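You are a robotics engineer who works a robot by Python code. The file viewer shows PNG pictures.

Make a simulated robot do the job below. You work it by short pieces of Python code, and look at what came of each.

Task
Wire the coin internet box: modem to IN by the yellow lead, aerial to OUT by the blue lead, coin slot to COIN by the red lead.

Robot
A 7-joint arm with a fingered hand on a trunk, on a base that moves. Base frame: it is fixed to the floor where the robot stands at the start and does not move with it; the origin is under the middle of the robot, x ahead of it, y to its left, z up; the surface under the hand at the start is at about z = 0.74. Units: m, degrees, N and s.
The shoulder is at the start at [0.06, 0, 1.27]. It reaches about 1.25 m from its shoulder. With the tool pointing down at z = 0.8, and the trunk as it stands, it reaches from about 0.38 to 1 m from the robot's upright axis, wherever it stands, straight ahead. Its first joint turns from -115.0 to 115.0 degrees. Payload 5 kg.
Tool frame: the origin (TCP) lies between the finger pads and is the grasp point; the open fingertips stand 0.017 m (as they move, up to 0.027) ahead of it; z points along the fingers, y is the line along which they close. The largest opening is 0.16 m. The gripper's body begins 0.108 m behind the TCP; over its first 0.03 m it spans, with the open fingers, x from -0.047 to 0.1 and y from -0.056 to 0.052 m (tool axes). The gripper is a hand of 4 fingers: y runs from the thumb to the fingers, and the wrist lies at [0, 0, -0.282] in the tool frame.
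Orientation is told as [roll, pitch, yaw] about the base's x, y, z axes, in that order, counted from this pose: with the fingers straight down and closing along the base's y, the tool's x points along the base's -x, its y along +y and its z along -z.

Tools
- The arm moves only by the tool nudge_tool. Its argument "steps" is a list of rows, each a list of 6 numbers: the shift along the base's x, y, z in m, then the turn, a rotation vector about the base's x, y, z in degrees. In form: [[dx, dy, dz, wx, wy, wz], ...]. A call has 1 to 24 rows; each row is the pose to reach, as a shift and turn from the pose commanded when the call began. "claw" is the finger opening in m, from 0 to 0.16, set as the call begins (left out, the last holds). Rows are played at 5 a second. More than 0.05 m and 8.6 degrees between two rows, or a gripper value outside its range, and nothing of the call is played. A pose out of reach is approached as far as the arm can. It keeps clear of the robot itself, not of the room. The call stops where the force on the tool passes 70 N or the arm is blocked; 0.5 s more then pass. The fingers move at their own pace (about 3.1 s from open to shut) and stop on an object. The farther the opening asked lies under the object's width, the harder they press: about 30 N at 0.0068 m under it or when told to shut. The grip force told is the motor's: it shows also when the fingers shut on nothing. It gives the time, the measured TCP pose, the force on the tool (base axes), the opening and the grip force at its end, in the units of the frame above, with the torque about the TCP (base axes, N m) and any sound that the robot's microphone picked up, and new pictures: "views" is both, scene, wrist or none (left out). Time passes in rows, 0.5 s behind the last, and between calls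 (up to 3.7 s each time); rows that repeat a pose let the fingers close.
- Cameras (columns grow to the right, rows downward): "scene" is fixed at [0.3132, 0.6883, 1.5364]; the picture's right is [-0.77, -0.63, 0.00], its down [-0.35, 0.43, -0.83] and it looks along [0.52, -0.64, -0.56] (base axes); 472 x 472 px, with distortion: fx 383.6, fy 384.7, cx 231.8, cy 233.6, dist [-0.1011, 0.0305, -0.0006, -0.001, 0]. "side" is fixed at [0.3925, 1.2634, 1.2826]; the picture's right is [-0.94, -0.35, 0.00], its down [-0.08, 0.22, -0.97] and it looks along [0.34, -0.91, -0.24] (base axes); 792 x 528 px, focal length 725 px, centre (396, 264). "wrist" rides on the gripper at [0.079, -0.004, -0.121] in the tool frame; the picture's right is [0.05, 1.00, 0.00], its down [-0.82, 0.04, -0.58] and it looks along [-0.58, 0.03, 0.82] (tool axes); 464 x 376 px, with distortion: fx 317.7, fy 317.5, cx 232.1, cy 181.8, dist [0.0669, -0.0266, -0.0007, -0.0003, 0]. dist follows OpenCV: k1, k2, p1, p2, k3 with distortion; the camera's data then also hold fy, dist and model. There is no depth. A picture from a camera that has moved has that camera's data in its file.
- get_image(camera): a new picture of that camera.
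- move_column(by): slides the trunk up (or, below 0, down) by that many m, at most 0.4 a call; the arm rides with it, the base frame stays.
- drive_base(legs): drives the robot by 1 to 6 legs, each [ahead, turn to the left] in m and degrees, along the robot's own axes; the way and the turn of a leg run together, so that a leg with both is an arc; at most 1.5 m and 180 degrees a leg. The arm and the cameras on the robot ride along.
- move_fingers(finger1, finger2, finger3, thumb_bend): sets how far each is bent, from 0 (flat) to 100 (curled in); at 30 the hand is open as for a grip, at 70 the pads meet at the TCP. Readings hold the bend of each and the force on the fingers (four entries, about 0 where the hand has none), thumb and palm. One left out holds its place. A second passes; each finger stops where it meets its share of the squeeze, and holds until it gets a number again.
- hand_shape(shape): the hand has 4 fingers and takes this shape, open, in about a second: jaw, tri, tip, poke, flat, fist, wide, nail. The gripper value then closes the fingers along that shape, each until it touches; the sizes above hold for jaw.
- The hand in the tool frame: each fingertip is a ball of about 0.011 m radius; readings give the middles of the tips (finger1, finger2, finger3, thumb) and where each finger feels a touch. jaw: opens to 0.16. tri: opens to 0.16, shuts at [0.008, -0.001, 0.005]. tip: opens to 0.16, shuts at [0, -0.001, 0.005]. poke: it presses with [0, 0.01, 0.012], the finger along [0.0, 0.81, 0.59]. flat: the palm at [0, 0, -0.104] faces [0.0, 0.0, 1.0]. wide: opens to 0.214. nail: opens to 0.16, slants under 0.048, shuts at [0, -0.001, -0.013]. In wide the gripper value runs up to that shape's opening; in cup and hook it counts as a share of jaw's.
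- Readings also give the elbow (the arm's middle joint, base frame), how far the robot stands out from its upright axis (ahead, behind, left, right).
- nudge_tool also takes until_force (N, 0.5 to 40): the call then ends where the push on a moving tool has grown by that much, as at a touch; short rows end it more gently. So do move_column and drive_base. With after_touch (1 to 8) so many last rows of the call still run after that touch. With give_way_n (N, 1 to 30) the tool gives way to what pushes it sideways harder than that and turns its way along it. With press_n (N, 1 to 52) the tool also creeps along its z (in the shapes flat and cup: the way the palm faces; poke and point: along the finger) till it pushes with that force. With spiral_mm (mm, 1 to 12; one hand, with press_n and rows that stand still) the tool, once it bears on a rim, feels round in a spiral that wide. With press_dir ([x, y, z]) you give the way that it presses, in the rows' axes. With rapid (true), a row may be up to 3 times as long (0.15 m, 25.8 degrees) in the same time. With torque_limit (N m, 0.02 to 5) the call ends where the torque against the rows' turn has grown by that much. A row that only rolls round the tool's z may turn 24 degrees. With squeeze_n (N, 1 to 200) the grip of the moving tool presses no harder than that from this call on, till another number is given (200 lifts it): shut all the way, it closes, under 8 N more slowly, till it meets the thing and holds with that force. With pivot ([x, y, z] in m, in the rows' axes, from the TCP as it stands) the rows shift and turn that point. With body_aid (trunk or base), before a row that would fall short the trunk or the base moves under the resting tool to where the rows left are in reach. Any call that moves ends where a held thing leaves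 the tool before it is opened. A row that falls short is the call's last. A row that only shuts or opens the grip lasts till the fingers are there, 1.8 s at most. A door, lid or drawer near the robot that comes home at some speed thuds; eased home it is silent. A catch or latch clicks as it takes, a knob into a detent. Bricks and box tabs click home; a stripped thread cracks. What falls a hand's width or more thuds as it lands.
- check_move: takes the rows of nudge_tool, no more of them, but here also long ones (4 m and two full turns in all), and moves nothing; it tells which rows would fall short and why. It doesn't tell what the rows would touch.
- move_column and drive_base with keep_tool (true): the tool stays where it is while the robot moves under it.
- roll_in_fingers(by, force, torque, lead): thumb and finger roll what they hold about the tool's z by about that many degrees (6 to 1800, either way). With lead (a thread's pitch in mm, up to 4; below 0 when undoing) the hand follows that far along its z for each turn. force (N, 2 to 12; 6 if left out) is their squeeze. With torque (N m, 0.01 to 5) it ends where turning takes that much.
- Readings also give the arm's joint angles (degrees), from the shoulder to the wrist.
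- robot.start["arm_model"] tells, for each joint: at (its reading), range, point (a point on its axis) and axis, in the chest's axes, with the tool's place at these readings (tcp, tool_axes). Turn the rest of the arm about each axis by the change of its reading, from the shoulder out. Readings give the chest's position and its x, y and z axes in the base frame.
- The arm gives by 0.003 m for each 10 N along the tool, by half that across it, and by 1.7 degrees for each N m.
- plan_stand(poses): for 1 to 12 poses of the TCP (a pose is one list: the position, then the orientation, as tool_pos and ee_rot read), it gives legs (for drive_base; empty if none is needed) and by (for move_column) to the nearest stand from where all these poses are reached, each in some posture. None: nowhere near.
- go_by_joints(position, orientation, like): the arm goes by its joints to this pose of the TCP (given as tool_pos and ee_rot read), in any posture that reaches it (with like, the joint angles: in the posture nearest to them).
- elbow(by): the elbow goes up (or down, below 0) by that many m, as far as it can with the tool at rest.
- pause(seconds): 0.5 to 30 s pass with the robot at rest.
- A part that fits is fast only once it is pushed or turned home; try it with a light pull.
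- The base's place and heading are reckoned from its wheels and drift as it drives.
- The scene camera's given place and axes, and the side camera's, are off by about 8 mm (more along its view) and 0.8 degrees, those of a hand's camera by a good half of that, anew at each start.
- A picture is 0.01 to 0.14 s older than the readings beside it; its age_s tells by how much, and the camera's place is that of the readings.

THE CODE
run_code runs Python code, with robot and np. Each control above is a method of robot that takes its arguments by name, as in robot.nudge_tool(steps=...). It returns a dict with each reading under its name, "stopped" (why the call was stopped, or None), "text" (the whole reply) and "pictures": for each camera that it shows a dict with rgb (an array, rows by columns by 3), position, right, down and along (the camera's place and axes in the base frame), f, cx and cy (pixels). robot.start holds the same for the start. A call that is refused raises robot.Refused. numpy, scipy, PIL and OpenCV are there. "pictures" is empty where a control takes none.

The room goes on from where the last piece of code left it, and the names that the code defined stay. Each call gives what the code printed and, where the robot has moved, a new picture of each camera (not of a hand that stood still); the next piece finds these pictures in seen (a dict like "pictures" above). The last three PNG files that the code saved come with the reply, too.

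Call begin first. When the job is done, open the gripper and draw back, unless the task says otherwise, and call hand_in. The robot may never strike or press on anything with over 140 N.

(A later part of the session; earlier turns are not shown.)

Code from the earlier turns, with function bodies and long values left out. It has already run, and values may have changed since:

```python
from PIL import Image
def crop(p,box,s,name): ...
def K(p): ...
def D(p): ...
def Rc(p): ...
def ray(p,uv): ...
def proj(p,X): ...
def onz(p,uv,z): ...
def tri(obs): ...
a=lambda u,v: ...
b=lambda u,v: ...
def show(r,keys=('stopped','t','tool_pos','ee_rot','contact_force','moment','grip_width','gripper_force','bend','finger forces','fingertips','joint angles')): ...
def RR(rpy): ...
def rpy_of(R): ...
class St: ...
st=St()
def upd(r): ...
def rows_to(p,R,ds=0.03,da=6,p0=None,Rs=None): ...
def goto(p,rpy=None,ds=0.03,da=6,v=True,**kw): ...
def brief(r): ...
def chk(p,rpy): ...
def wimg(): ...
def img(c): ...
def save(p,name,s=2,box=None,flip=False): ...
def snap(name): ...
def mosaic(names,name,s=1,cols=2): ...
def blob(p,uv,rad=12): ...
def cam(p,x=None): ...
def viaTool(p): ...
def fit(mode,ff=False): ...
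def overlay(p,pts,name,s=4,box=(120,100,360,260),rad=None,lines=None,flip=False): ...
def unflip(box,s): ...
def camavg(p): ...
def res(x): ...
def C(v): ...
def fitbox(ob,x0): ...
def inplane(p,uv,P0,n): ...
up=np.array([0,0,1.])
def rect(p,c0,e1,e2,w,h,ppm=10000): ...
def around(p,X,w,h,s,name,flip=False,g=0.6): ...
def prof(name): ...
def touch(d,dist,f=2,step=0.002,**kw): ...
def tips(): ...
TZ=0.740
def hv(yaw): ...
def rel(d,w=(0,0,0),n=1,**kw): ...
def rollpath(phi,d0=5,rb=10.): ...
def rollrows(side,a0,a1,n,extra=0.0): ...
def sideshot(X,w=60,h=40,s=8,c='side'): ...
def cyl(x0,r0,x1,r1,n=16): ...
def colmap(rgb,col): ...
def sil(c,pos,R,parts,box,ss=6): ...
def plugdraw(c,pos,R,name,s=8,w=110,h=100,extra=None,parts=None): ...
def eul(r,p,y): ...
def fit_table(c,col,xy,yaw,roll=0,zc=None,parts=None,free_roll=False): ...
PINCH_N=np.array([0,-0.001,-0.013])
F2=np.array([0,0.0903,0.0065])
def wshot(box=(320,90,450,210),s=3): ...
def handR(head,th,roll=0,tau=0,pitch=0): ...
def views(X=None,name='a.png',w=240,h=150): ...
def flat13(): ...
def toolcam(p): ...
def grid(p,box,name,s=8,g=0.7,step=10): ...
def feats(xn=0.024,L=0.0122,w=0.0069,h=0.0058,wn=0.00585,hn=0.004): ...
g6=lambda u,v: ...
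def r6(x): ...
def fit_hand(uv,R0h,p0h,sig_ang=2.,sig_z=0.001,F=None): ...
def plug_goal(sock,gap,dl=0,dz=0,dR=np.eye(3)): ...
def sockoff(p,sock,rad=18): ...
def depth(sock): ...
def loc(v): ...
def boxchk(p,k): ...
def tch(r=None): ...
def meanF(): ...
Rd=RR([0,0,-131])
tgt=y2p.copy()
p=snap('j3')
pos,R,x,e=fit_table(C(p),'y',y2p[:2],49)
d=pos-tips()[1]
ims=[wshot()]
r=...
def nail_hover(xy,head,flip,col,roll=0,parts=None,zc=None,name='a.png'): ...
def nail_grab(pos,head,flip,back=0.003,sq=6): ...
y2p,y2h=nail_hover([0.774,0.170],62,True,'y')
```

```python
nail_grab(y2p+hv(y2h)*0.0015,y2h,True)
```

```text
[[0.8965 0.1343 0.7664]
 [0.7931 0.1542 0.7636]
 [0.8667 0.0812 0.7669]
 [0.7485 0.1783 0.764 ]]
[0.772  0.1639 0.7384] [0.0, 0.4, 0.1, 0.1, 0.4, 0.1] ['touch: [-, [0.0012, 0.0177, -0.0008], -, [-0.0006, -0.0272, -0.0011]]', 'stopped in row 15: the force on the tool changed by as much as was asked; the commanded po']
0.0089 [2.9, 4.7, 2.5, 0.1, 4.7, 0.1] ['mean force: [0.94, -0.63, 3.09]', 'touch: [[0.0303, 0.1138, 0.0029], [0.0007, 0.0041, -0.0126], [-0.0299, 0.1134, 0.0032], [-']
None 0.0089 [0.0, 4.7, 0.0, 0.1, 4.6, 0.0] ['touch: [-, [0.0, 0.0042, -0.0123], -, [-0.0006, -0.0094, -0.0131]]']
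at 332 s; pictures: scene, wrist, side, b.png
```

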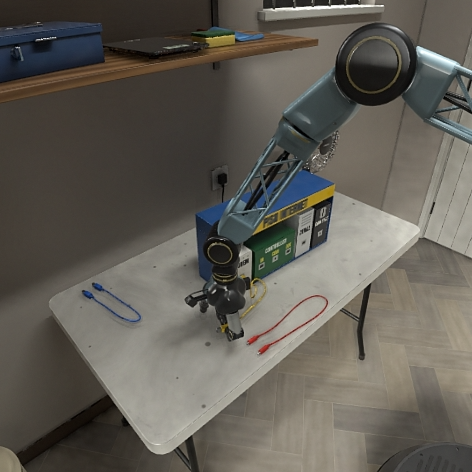

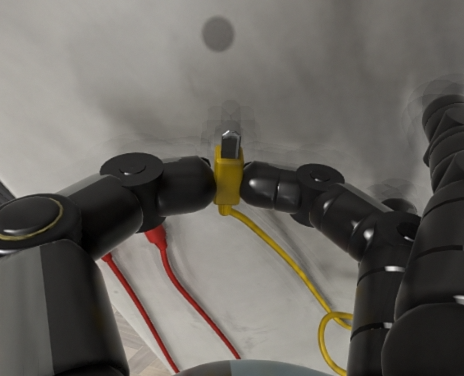

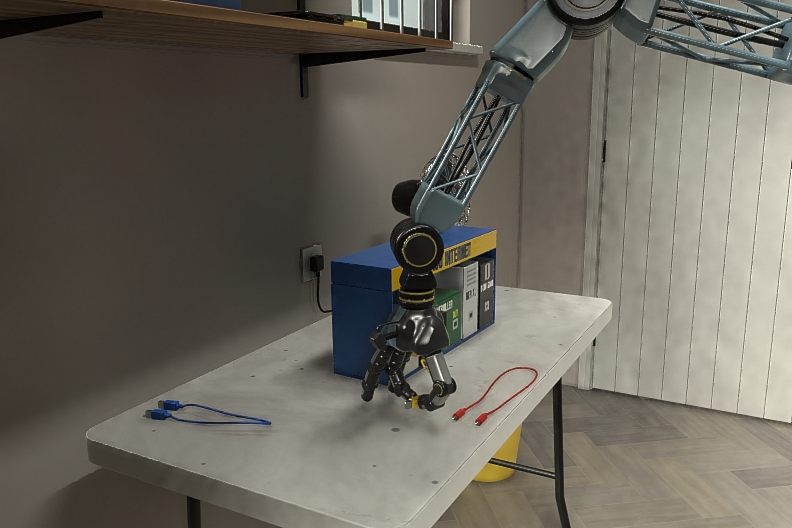

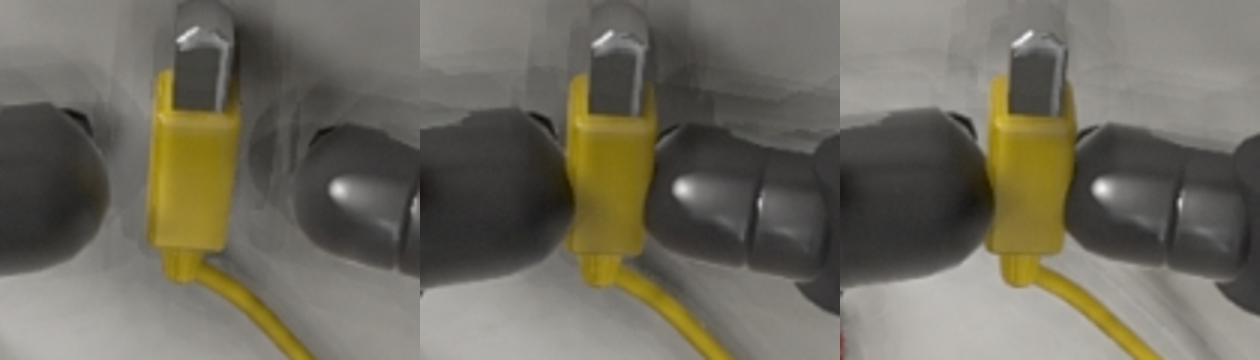

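```python
upd(robot.nudge_tool(steps=[[0,0,0.01*i,0,0,0] for i in range(1,5)],claw=0,squeeze_n=10))
goto([0.70,0.14,0.85],[0,0,-135],ds=0.02,da=4,v=False)
goto([0.65,0.02,0.87],[0,0,-190],ds=0.02,da=4,v=False); im1=sideshot(np.array([0.72,-0.05,0.78]),160,100,6,'scene')
goto([0.62,-0.16,0.85],[0,0,-240],ds=0.02,da=4)
views(np.array([0.70,-0.10,0.78])); Image.fromarray(im1).save('b.png')
```

```text
stopped: None | t: 340.7 | tool_pos: [0.6191, -0.1608, 0.852] | ee_rot: [-0.2, 0.0, 120.2] | contact_force: [0.0, 1.0, 0.2] | grip_width: 0.0072 | gripper_force: 10.3 | joint angles: [8.1, 50.4, -9.5, 113.8, 25.5, 17.6, 111.2] | elbow: [0.466, -0.0651, 1.5605]
at 341 s; pictures: scene, wrist, side, a.png, b.png
```

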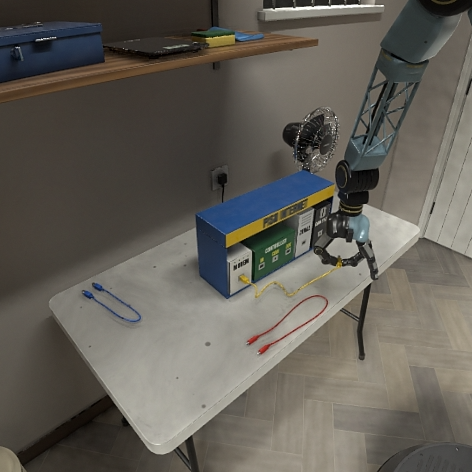

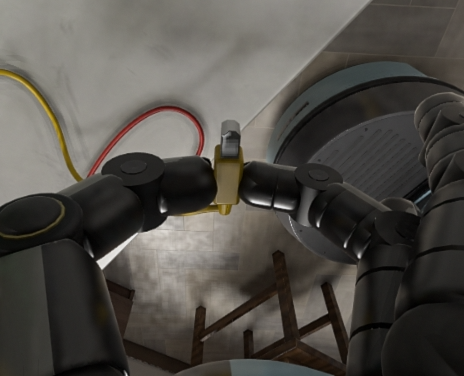

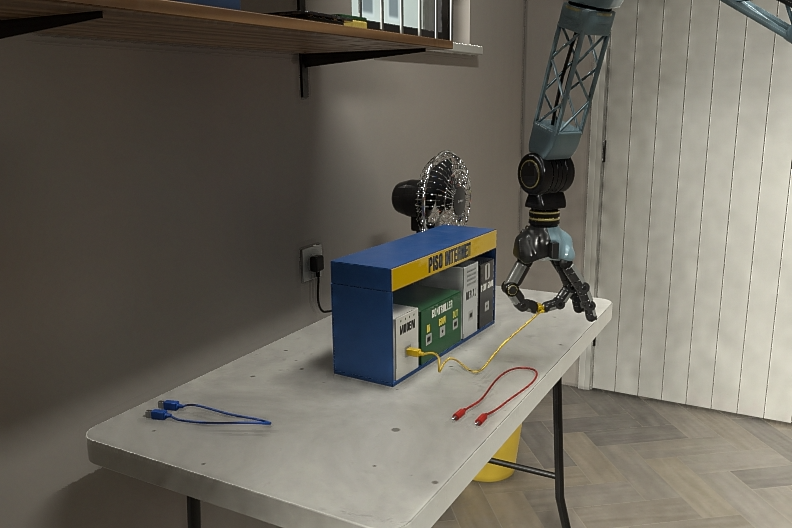

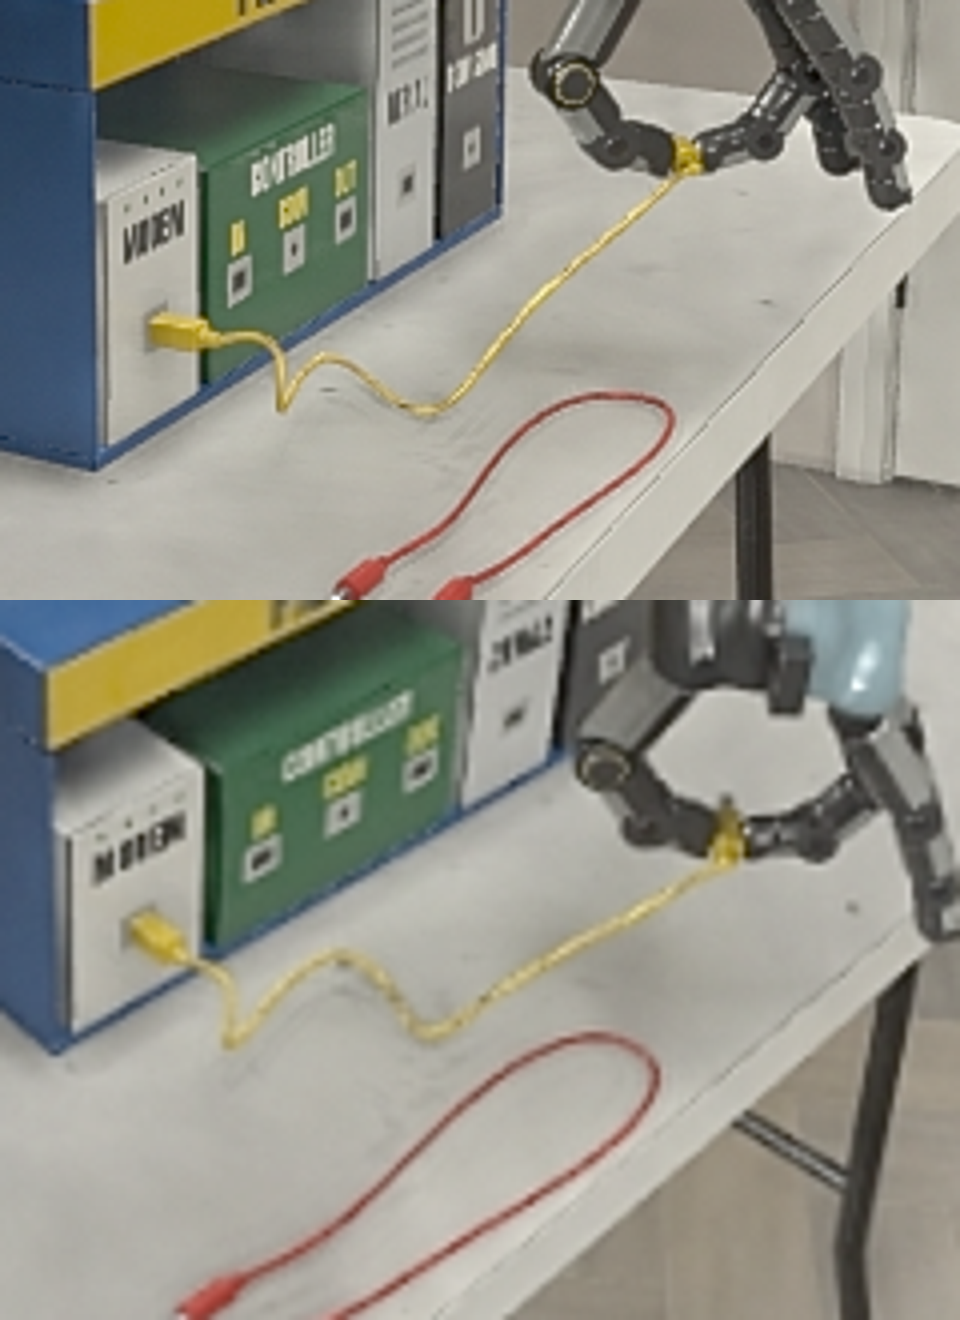

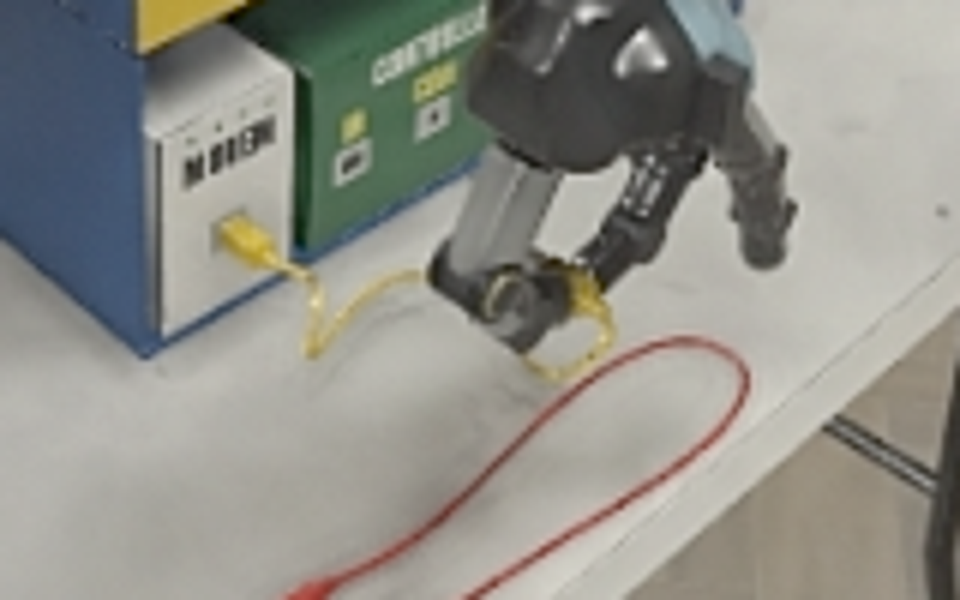

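```python
def nail_put(xy,head,flip,col,drop=0.0):
    yaw=head+(180 if flip else 0)
    goto([xy[0],xy[1],0.80],[0,0,yaw],ds=0.015,da=4,v=False)
    flat13()
    goto([xy[0],xy[1],0.752],[0,0,yaw],ds=0.012,v=False)
    r=touch([0,0,-1],0.016,2,0.001); print(st.p,r['finger forces'],tch())
    r=upd(robot.nudge_tool(steps=[[0,0,0.0005,0,0,0]]*5,claw=0.03))
    rel([0,0,0.035],n=4); p=snap('np')
    for rl in (0,90):
        pos,R,x,e=fit_table(C(p),col,xy,head,roll=rl); print(rl,pos,x,e)
    grid(p,(160,70,310,220),'a.png',6); return pos,x[2]
y2p,y2h=nail_put([0.622,-0.235],-75,True,'y')
```

```text
[ 0.6213 -0.2367  0.7383] [0.1, 10.0, 0.1, 0.1, 11.0, 0.1] ['touch: [-, [0.0005, 0.0041, -0.0115], -, [0.0, -0.0098, -0.0131]]', 'stopped in row 16: the force on the tool changed by as much as was asked; the commanded po']
0 [ 0.6228 -0.2178  0.747 ] [ 622.753  -217.7717  -97.709 ] 688.1219482421875
90 [ 0.6228 -0.2176  0.746 ] [ 622.7673 -217.6347  -96.2331] 750.399658203125
at 357 s; pictures: scene, wrist, side, a.png
```

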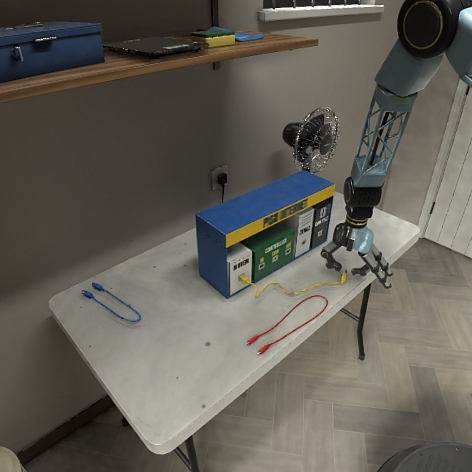

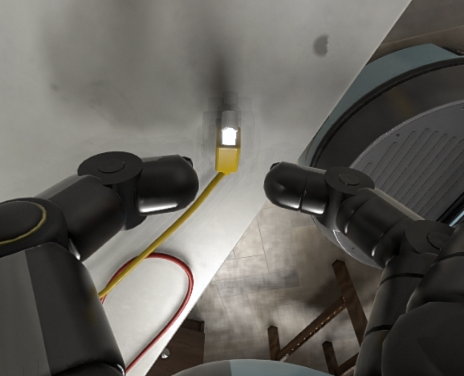

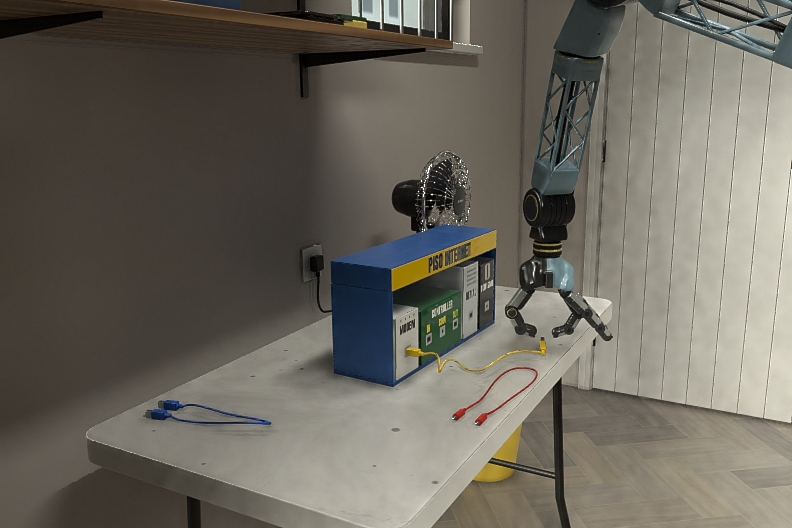

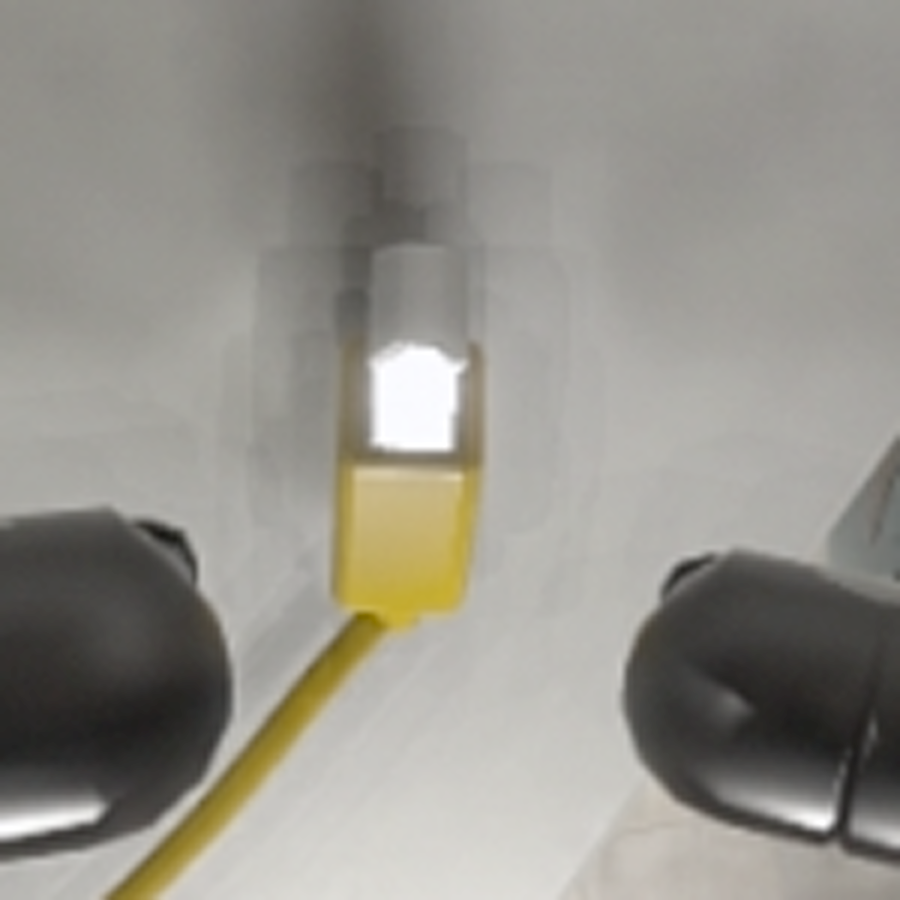

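```python
rel([0,0,0.04],n=3)
upd(robot.hand_shape(shape='tip')); upd(robot.nudge_tool(steps=[[0]*6],claw=0.06))
goto(np.array([0.622,-0.235,0.81])-hv(-75)*0.01,handR(-75,70,0,-3)); p=snap('k1'); G1=grid(p,(170,140,290,260),'a.png',7)
goto(np.array([0.60,-0.235,0.81]),handR(-8,70,0,-3)); p=snap('k2'); G2=grid(p,(170,120,290,240),'b.png',7)
views(np.array([0.65,-0.18,0.76]),'c.png')
```

```text
stopped: None | t: 365.1 | tool_pos: [0.6183, -0.2247, 0.8086] | ee_rot: [3.4, 70.1, 105.3] | contact_force: [-0.2, -0.7, -0.6] | grip_width: 0.0605 | gripper_force: 0.2 | joint angles: [-35.7, 84.0, -32.7, 109.2, 105.6, -35.7, 90.4] | elbow: [0.4827, 0.2713, 1.2945]
stopped: None | t: 368.6 | tool_pos: [0.6004, -0.2348, 0.8103] | ee_rot: [3.3, 69.8, 172.3] | contact_force: [-0.2, -0.4, 0.9] | grip_width: 0.0605 | gripper_force: 0.0 | joint angles: [-27.7, 104.4, -42.6, 128.0, 19.4, -94.8, 150.9] | elbow: [0.4943, 0.1994, 1.1211]
at 369 s; pictures: scene, wrist, side, a.png, b.png, c.png
```

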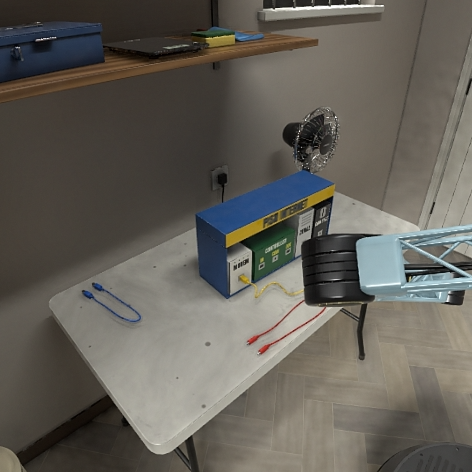

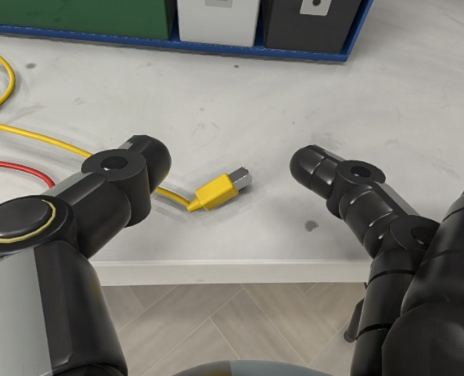

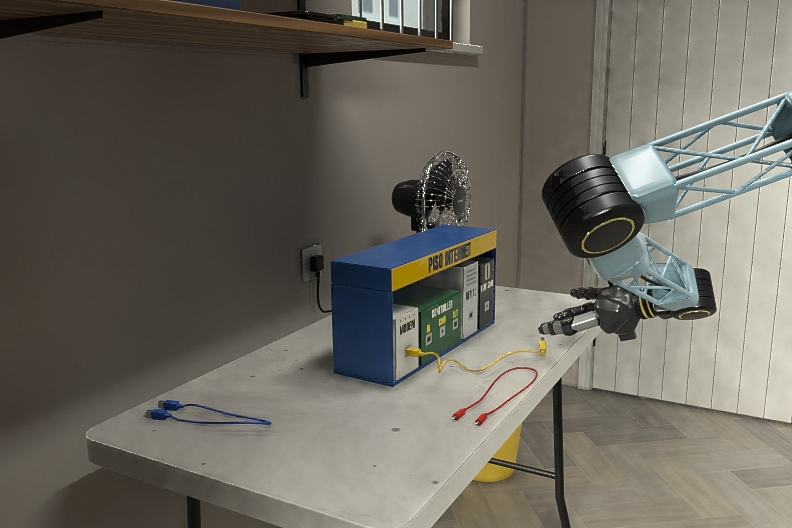

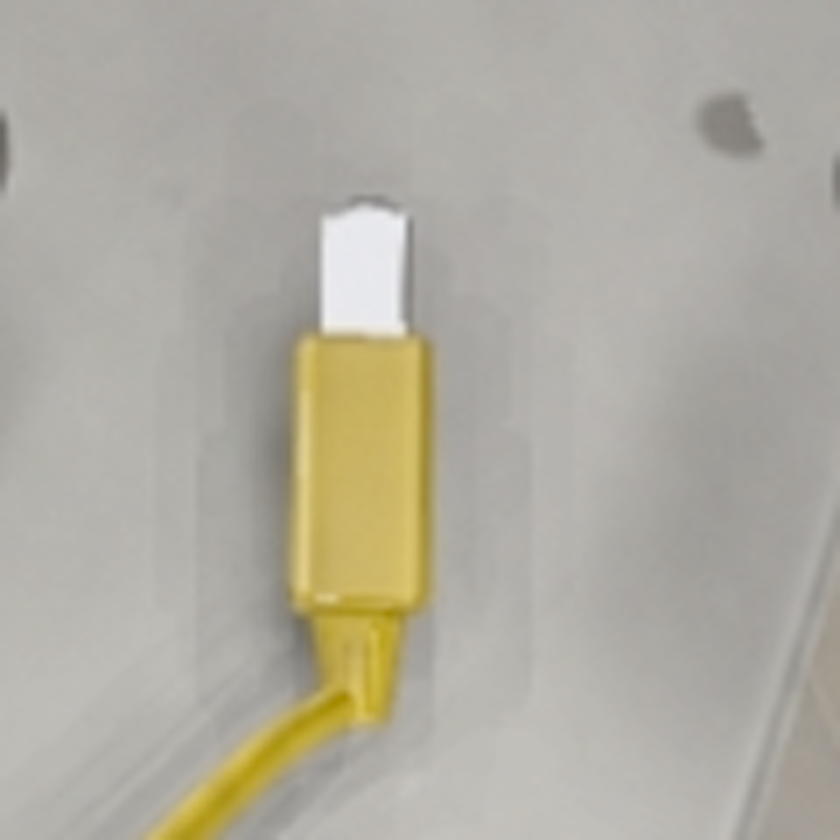

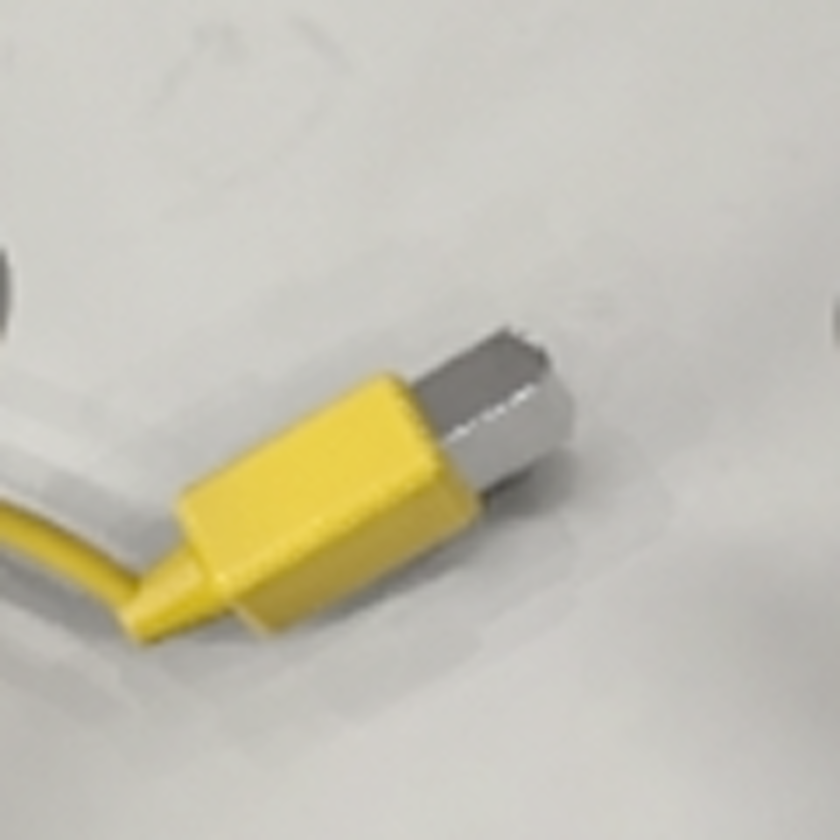

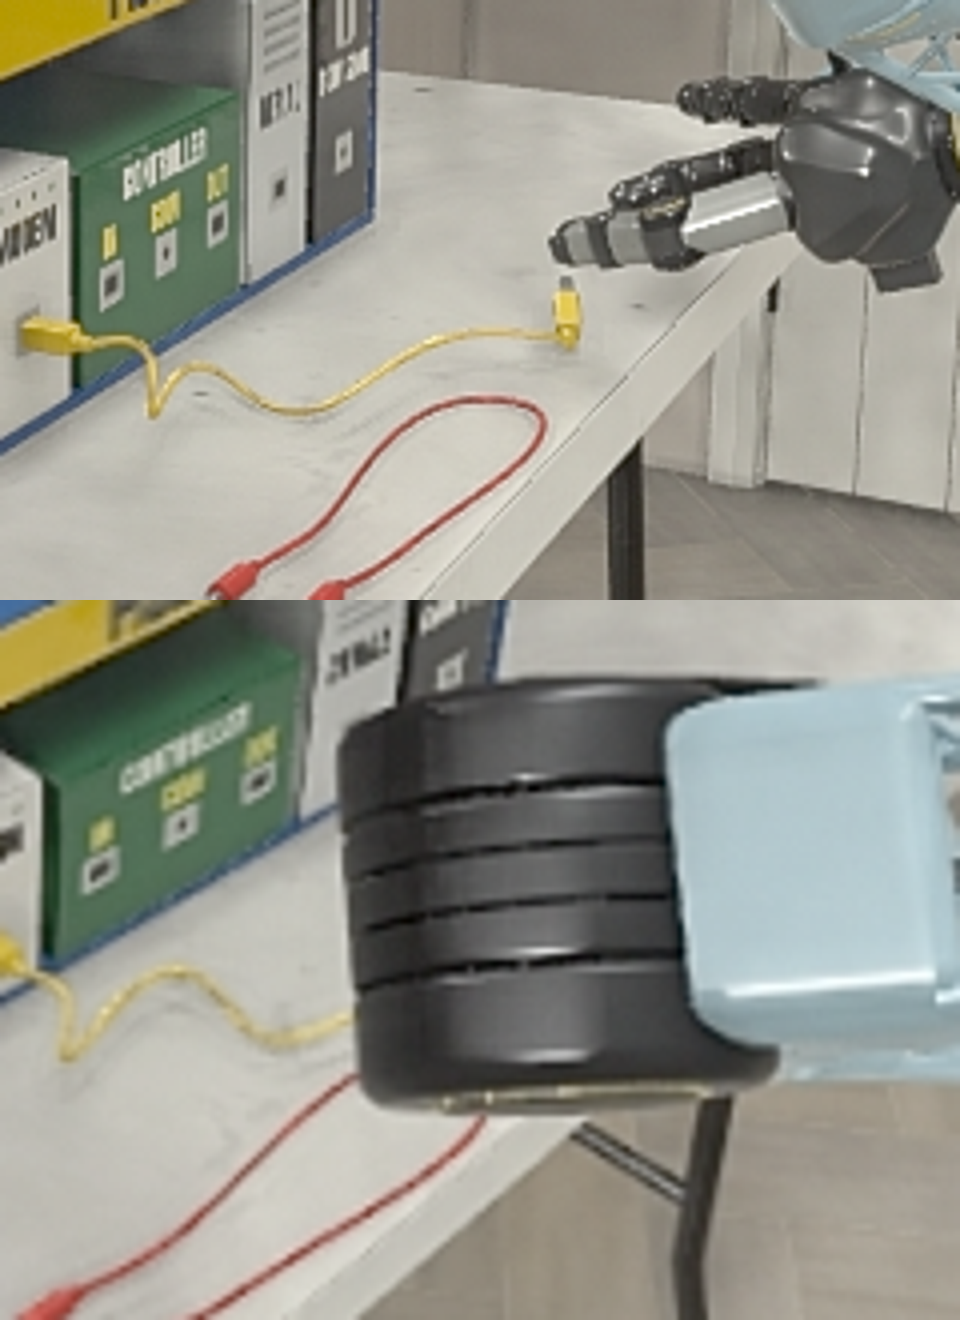

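```python
Q=np.array([tri([(C('k1'),G1(*a_)),(C('k2'),G2(*b_))])[0] for a_,b_ in [((293,335),(392,370)),((433,335),(440,455)),((290,608),(178,502)),((430,608),(222,592))]]); print(Q)
ax=Q[:2].mean(0)-Q[2:].mean(0); y2h=np.degrees(np.arctan2(ax[1],ax[0])); print(y2h,np.degrees(np.arcsin(ax[2]/np.linalg.norm(ax))))
y2p=Q.mean(0)+hv(y2h)*0.004; y2p[2]=TZ+0.007
goto([0.62,-0.23,0.88],handR(-50,45),v=False)
goto([0.66,-0.22,0.86],[0,0,y2h+180])
upd(robot.move_fingers(finger2=30,thumb_bend=82)); upd(robot.pause(seconds=2)); show(st.r)
side=hv(y2h-90); Rd=RR([0,0,y2h+180]); F2n=np.array(st.r['fingertips'][1])
tgt=y2p+side*0.003; tgt[2]=TZ+0.024
goto(tgt+[0,0,0.018]-Rd@F2n,Rd,ds=0.02); p=snap('k3'); print(tips(),tgt)
```

```text
[[ 0.6326 -0.2413  0.7634]
 [ 0.6201 -0.2433  0.7663]
 [ 0.6269 -0.2197  0.7526]
 [ 0.6148 -0.2222  0.7548]]
-75.59567239913022 26.765385621682515
stopped: None | t: 373.4 | tool_pos: [0.6606, -0.2193, 0.8578] | ee_rot: [0.5, -0.3, 104.1] | contact_force: [-0.1, -0.3, -0.3] | grip_width: 0.0605 | gripper_force: 0.0 | joint angles: [19.3, 52.4, -0.9, 104.6, 1.8, 23.6, 144.4] | elbow: [0.4578, -0.1415, 1.5474]
stopped: None | t: 376.6 | tool_pos: [0.6602, -0.2192, 0.8575] | ee_rot: [0.3, -0.5, 104.1] | contact_force: [-0.5, -0.4, 0.2] | moment: [0.03, 0.0, -0.03] | grip_width: 0.1033 | gripper_force: 0.0 | bend: [2.0, 40.0, 2.0, 82.0] | finger forces: [0.0, 0.0, 0.0, 0.0, 0.0, 0.0] | fingertips: [[0.0298, 0.123, -0.0128], [0.0001, 0.071, 0.0082], [-0.0296, 0.1244, -0.014], [-0.0001, 0.0088, -0.0078]] | joint angles: [19.5, 52.4, -0.7, 104.7, 1.8, 23.4, 144.2]
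stopped: None | t: 377.9 | tool_pos: [0.6894, -0.219, 0.7916] | ee_rot: [0.1, 0.4, 104.6] | contact_force: [0.2, -0.1, 0.2] | grip_width: 0.1034 | gripper_force: 0.1 | joint angles: [17.7, 60.6, -1.7, 97.8, 3.1, 21.5, 144.0] | elbow: [0.4962, -0.1401, 1.4841]
[[ 0.5777 -0.2785  0.805 ]
 [ 0.6116 -0.239   0.7837]
 [ 0.5613 -0.2213  0.8058]
 [ 0.6805 -0.2203  0.8007]] [ 0.6217 -0.2362  0.764 ]
at 378 s; pictures: scene, wrist, side
```

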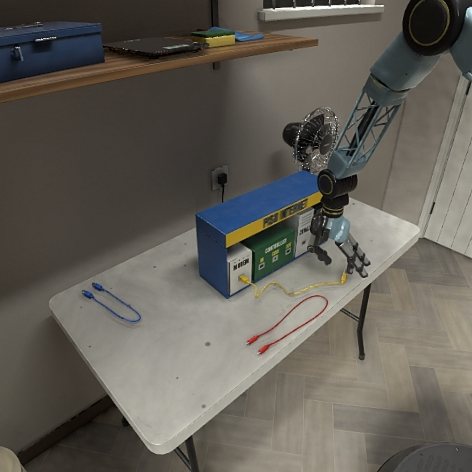

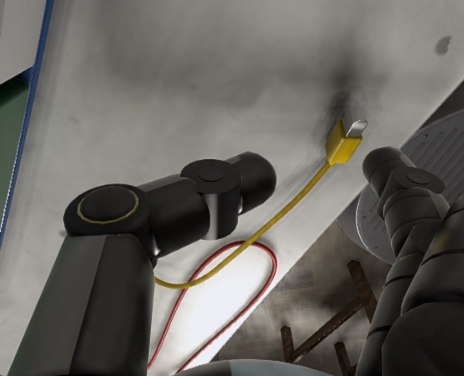

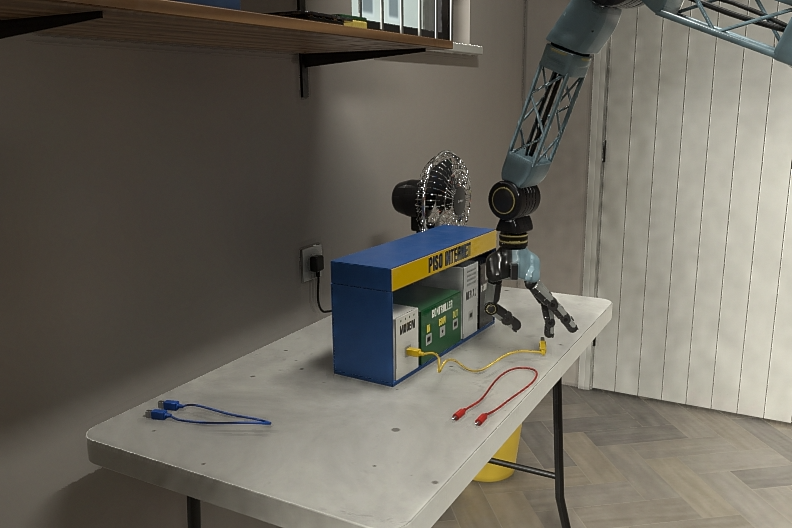

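```python
def settle(n=8):
    b=st.r['bend']
    for i in range(n):
        upd(robot.pause(seconds=1))
        if np.abs(np.array(st.r['bend'])-b).max()<=1.5: break
        b=st.r['bend']
settle(); show(st.r,('bend','fingertips'))
F2n=np.array(st.r['fingertips'][1]); goto(tgt+[0,0,0.016]-Rd@F2n,Rd,ds=0.02,v=False); print(tips()[1],tgt)
W2=(320,90,450,210); ims=[wshot(W2)]
r=touch([0,0,-1],0.022,3,0.001); print(tips()[1],(tips()[1]-y2p)@side,r['finger forces'],tch()); ims.append(wshot(W2))
mosaic(ims,'a.png',1,2)
```

```text
bend: [2.0, 30.0, 2.0, 82.0] | fingertips: [[0.0298, 0.123, -0.0128], [0.0002, 0.0895, 0.0065], [-0.0296, 0.1244, -0.014], [-0.0002, 0.0099, -0.0095]]
[ 0.6241 -0.2356  0.7798] [ 0.6217 -0.2362  0.764 ]
[ 0.6211 -0.237   0.7655] 0.0038007305800946585 [0.1, 1.5, 0.1, 0.0, 0.0, 0.0] ['touch: [-, [-0.0001, 0.0909, 0.0153], -, -]', 'stopped in row 19: the force on the tool changed by as much as was asked; the commanded po']
at 387 s; pictures: scene, wrist, side, a.png
```

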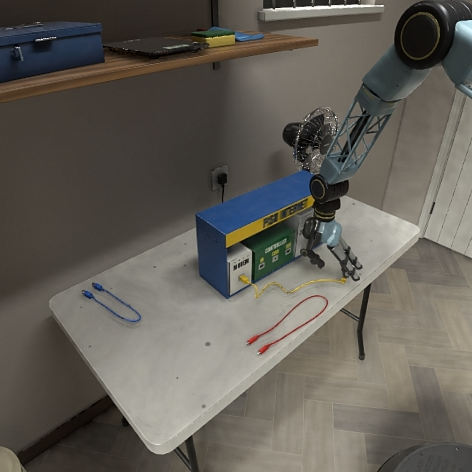

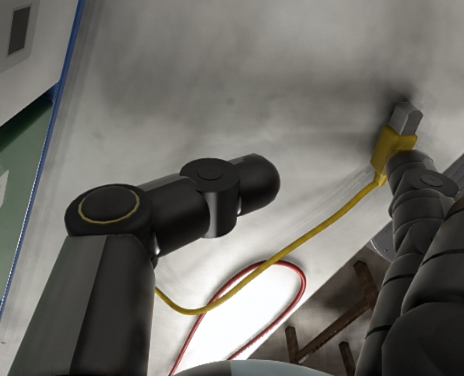

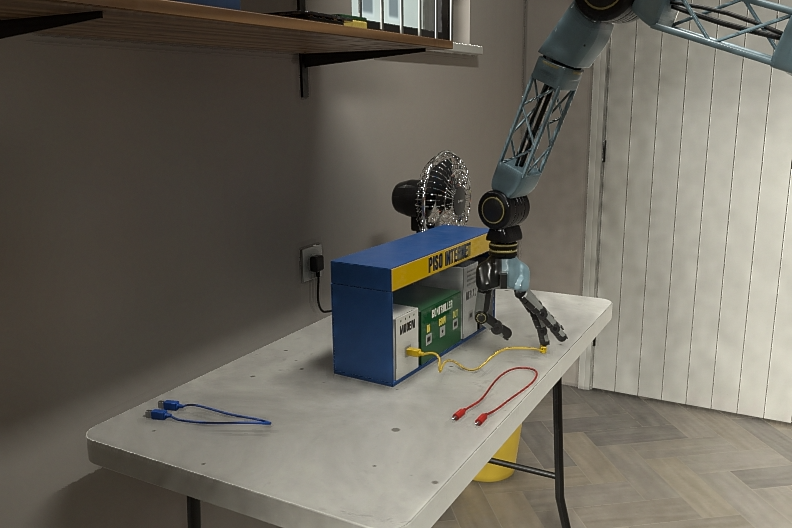

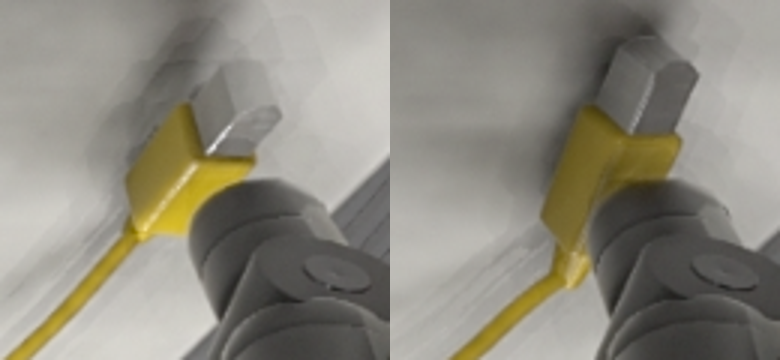

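```python
ims=[]
for dy,dz in [(3,0),(3,0),(3,0),(3,0),(3,-0.4),(2.5,-1.2),(2,-1.3),(2,-1.5),(1.5,-1.5)]:
    r=rel(side*dy/1000+up*dz/1000,n=2); print(tips()[1],(tips()[1]-y2p)@side,r['finger forces'][1],tch()); ims.append(wshot(W2))
    if r['finger forces'][1]<0.25: break
mosaic(ims,'a.png',1,3)
```

```text
[ 0.6155 -0.2384  0.7661] 0.009553875151594735 0.6 ['touch: [-, [0.0001, 0.0912, 0.0147], -, -]']
[ 0.6116 -0.2395  0.7671] 0.013574355172115827 0.1 []
at 389 s; pictures: scene, wrist, side, a.png
```

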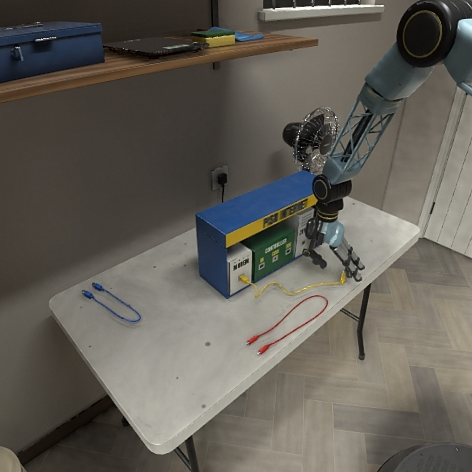

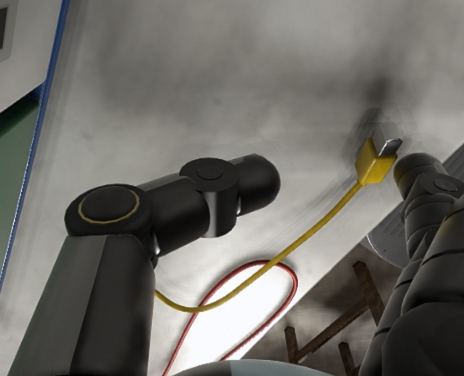

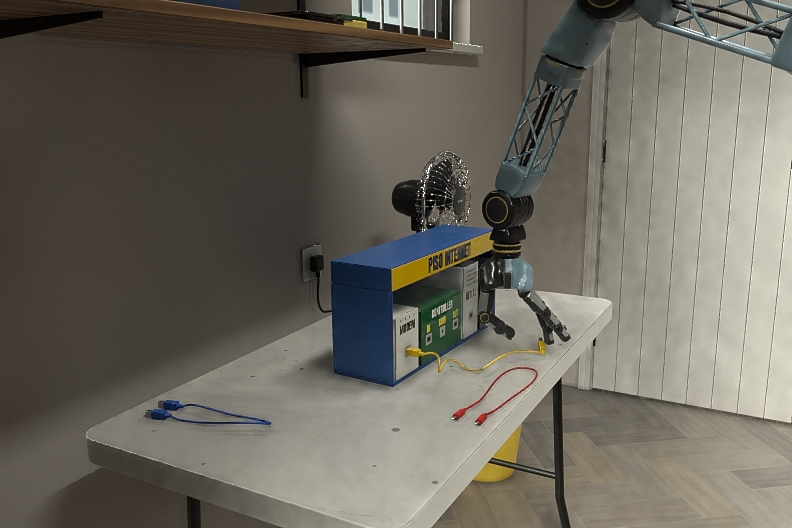

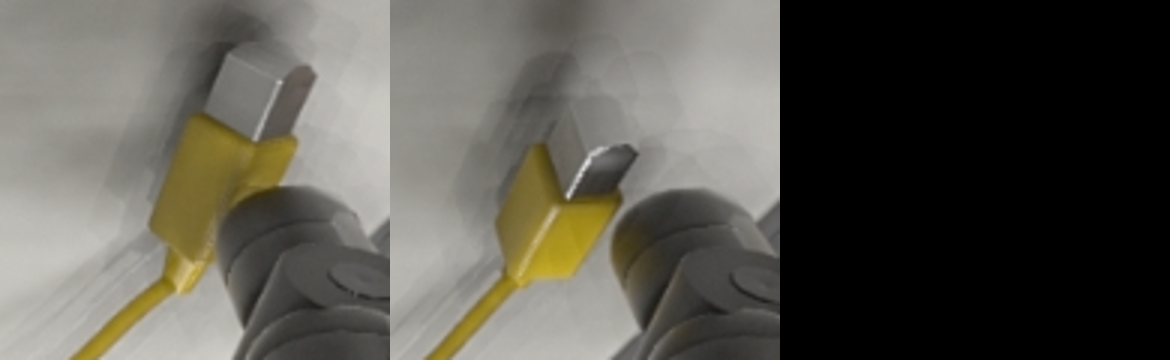

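```python
rel([0,0,0.016],n=2); settle(); show(st.r,('bend','fingertips'))
F2n=np.array(st.r['fingertips'][1]); tgt=y2p+side*0.003; tgt[2]=TZ+0.024
goto(tgt+[0,0,0.016]-Rd@F2n,Rd,ds=0.02,v=False); d=tgt-tips()[1]; print(d)
r=touch([0,0,-1],0.022,3,0.001); print(tips()[1],(tips()[1]-y2p)@side,r['finger forces'],tch()); ims=[wshot(W2)]
for i in range(8):
    r=rel(side*0.003,n=3,press_n=3,press_dir=[0,0,-1]); print(tips()[1],(tips()[1]-y2p)@side,r['finger forces'][1],r['bend'],tch()[-1:]); ims.append(wshot(W2))
    if r['finger forces'][1]<0.25 or tips()[1][2]<0.7575: break
mosaic(ims,'a.png',1,3)
```

```text
bend: [2.0, 27.0, 2.0, 82.0] | fingertips: [[0.0298, 0.123, -0.0128], [-0.0003, 0.0957, 0.0028], [-0.0296, 0.1244, -0.014], [0.0003, 0.0091, -0.0115]]
[ 0.     -0.0016 -0.0164]
[ 0.6188 -0.2368  0.7647] 0.005897278817039913 [0.1, 0.6, 0.0, 0.1, 0.0, 0.0] ['touch: [-, [-0.0002, 0.0974, 0.0101], -, -]', 'stopped in row 22: the force on the tool changed by as much as was asked; the commanded po']
[ 0.6151 -0.2381  0.763 ] 0.009855567305297517 0.4 [2.0, 23.0, 2.0, 82.0] ['touch: [-, [-0.0014, 0.0971, 0.0061], -, -]']
[ 0.612  -0.239   0.7607] 0.013071142207738539 0.0 [2.0, 22.0, 2.0, 82.0] []
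at 398 s; pictures: scene, wrist, side, a.png
```

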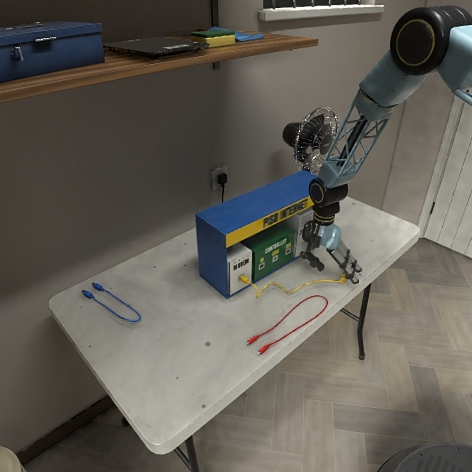

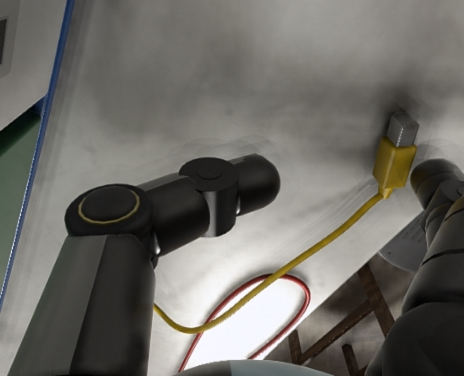

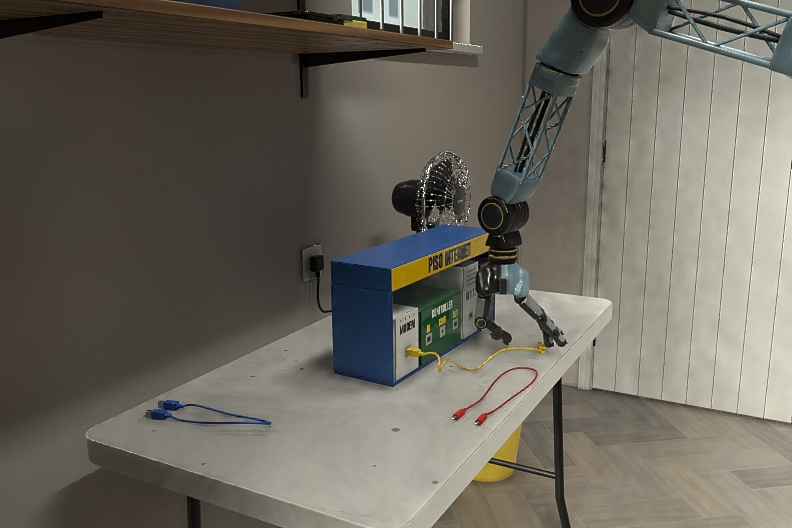

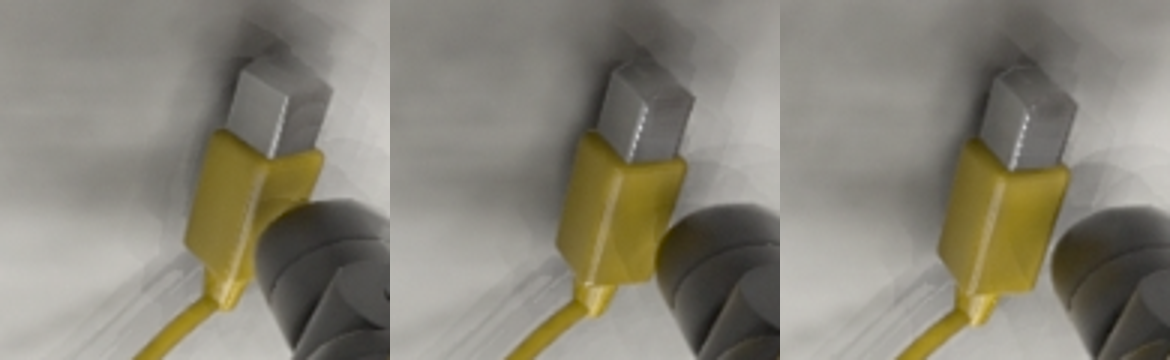

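```python
rel([0,0,0.03],n=2); goto([0.63,-0.19,0.85],[0,0,105],v=False)
goto([0.61,-0.16,0.85],[0,0,y2h-90],v=False)
upd(robot.hand_shape(shape='tip')); settle()
Rd=RR([0,0,y2h-90]); tgt=y2p.copy(); tgt[2]=TZ+0.024
goto(tgt+[0,0,0.022]-Rd@F2,Rd,ds=0.02); p=snap('k4')
pos,R,x,e=fit_table(C(p),'y',y2p[:2],y2h); print(pos,x,e,tips()[1]); plugdraw(C(p),pos,R,'a.png')
```

```text
stopped: None | t: 408.2 | tool_pos: [0.6032, -0.1486, 0.7916] | ee_rot: [0.1, -0.3, -165.5] | contact_force: [0.1, 0.6, 0.8] | grip_width: 0.1593 | gripper_force: 0.1 | joint angles: [21.8, 56.6, 7.8, 113.3, -32.9, 12.5, 90.3] | elbow: [0.4725, -0.1606, 1.5143]
[ 0.627  -0.2369  0.747 ] [ 626.9932 -236.892   -70.4845] 289.7830505371094 [ 0.6258 -0.2361  0.7863]
at 409 s; pictures: scene, wrist, side, a.png
```

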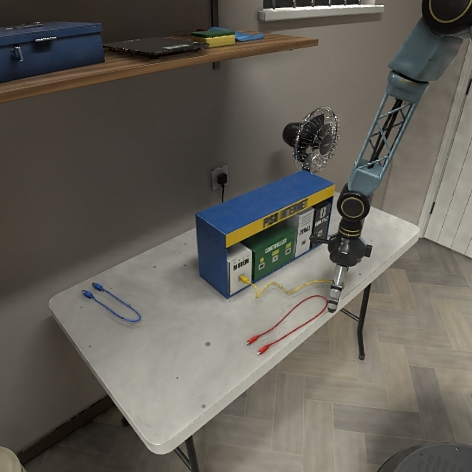

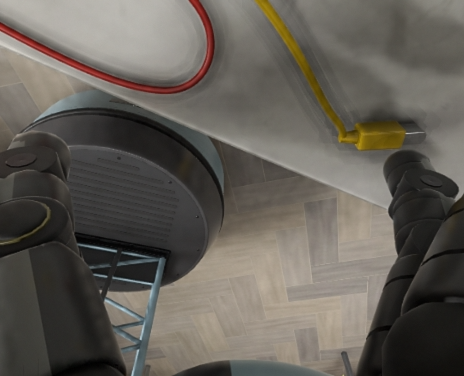

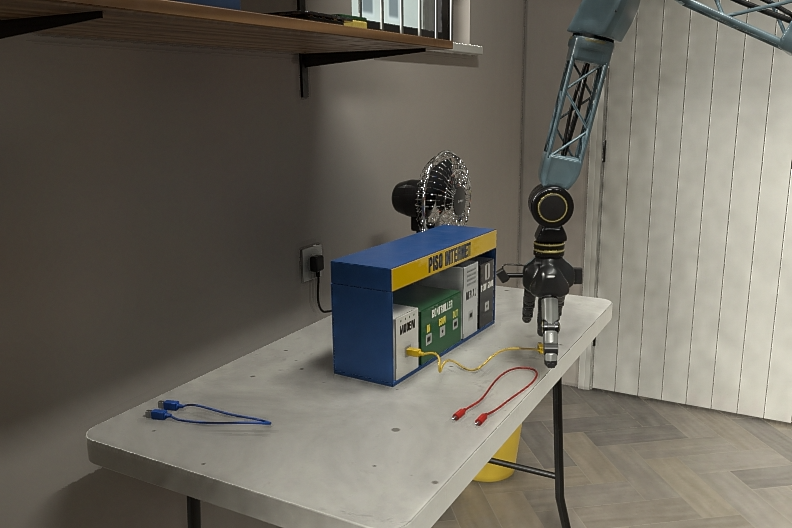

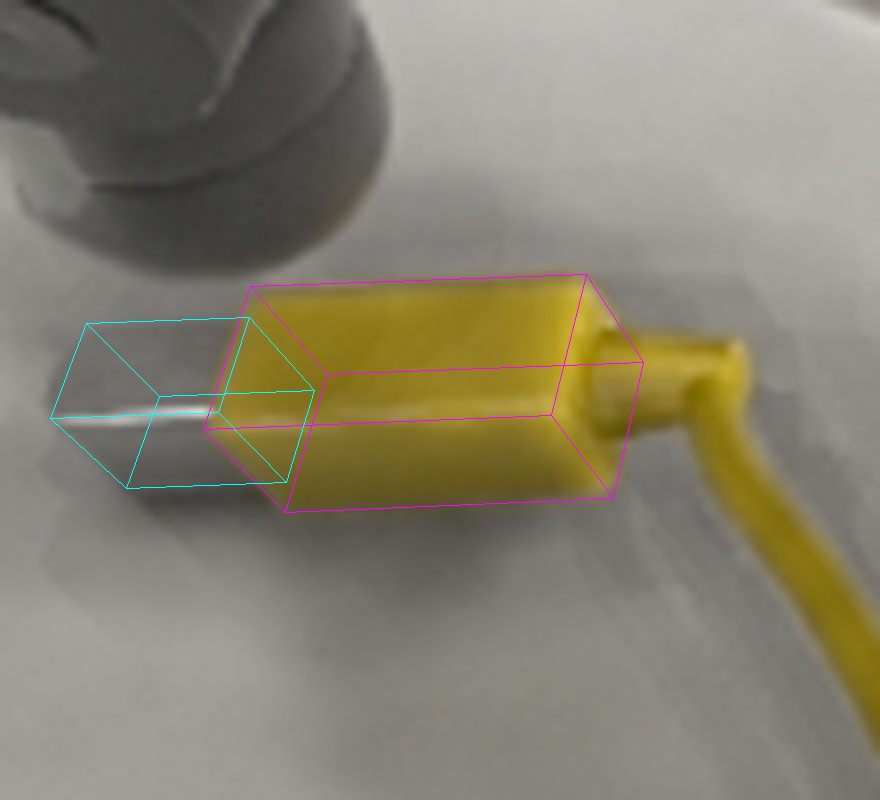

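```python
y2p=pos.copy(); y2h=x[2]; side=hv(y2h-90)
d=y2p+side*0.0025-tips()[1]; d[2]=-0.012; rel(d,n=2)
r=touch([0,0,-1],0.016,3,0.001); rel([0,0,-0.001]); print(tips()[1],(tips()[1]-y2p)@side,st.r['finger forces'],tch())
W2=(330,80,460,200); ims=[wshot(W2)]
for dy,dz in [(3,0),(3,0),(3,0),(3,0),(3,-0.4),(2.5,-1.2),(2,-1.3),(2,-1.5)]:
    r=rel(side*dy/1000+up*dz/1000,n=2); print(tips()[1],(tips()[1]-y2p)@side,r['finger forces'][1],tch()); ims.append(wshot(W2))
    if r['finger forces'][1]<0.25: break
mosaic(ims,'a.png',1,3)
```

```text
[ 0.6239 -0.2393  0.764 ] 0.0037021721973744507 [0.0, 3.0, 0.0, 0.0, 0.0, 0.0] ['touch: [-, [-0.0004, 0.0903, 0.0149], -, -]']
[ 0.6229 -0.2397  0.7646] 0.004787553317964814 2.5 ['touch: [-, [0.0009, 0.0911, 0.015], -, -]']
[ 0.6204 -0.24    0.7644] 0.007235888997233878 3.4 ['touch: [-, [0.0031, 0.0925, 0.0149], -, -]']
[ 0.6161 -0.241   0.7642] 0.011600597856943848 2.2 ['touch: [-, [0.0049, 0.0951, 0.0147], -, -]']
[ 0.6129 -0.2434  0.7645] 0.015476955792719313 2.3 ['touch: [-, [0.0054, 0.0959, 0.0141], -, -]']
[ 0.6096 -0.2429  0.7628] 0.018342053637626917 1.3 ['touch: [-, [0.0055, 0.0931, 0.0143], -, -]']
[ 0.6076 -0.2432  0.7597] 0.020382433153410213 0.0 []
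at 418 s; pictures: scene, wrist, side, a.png
```

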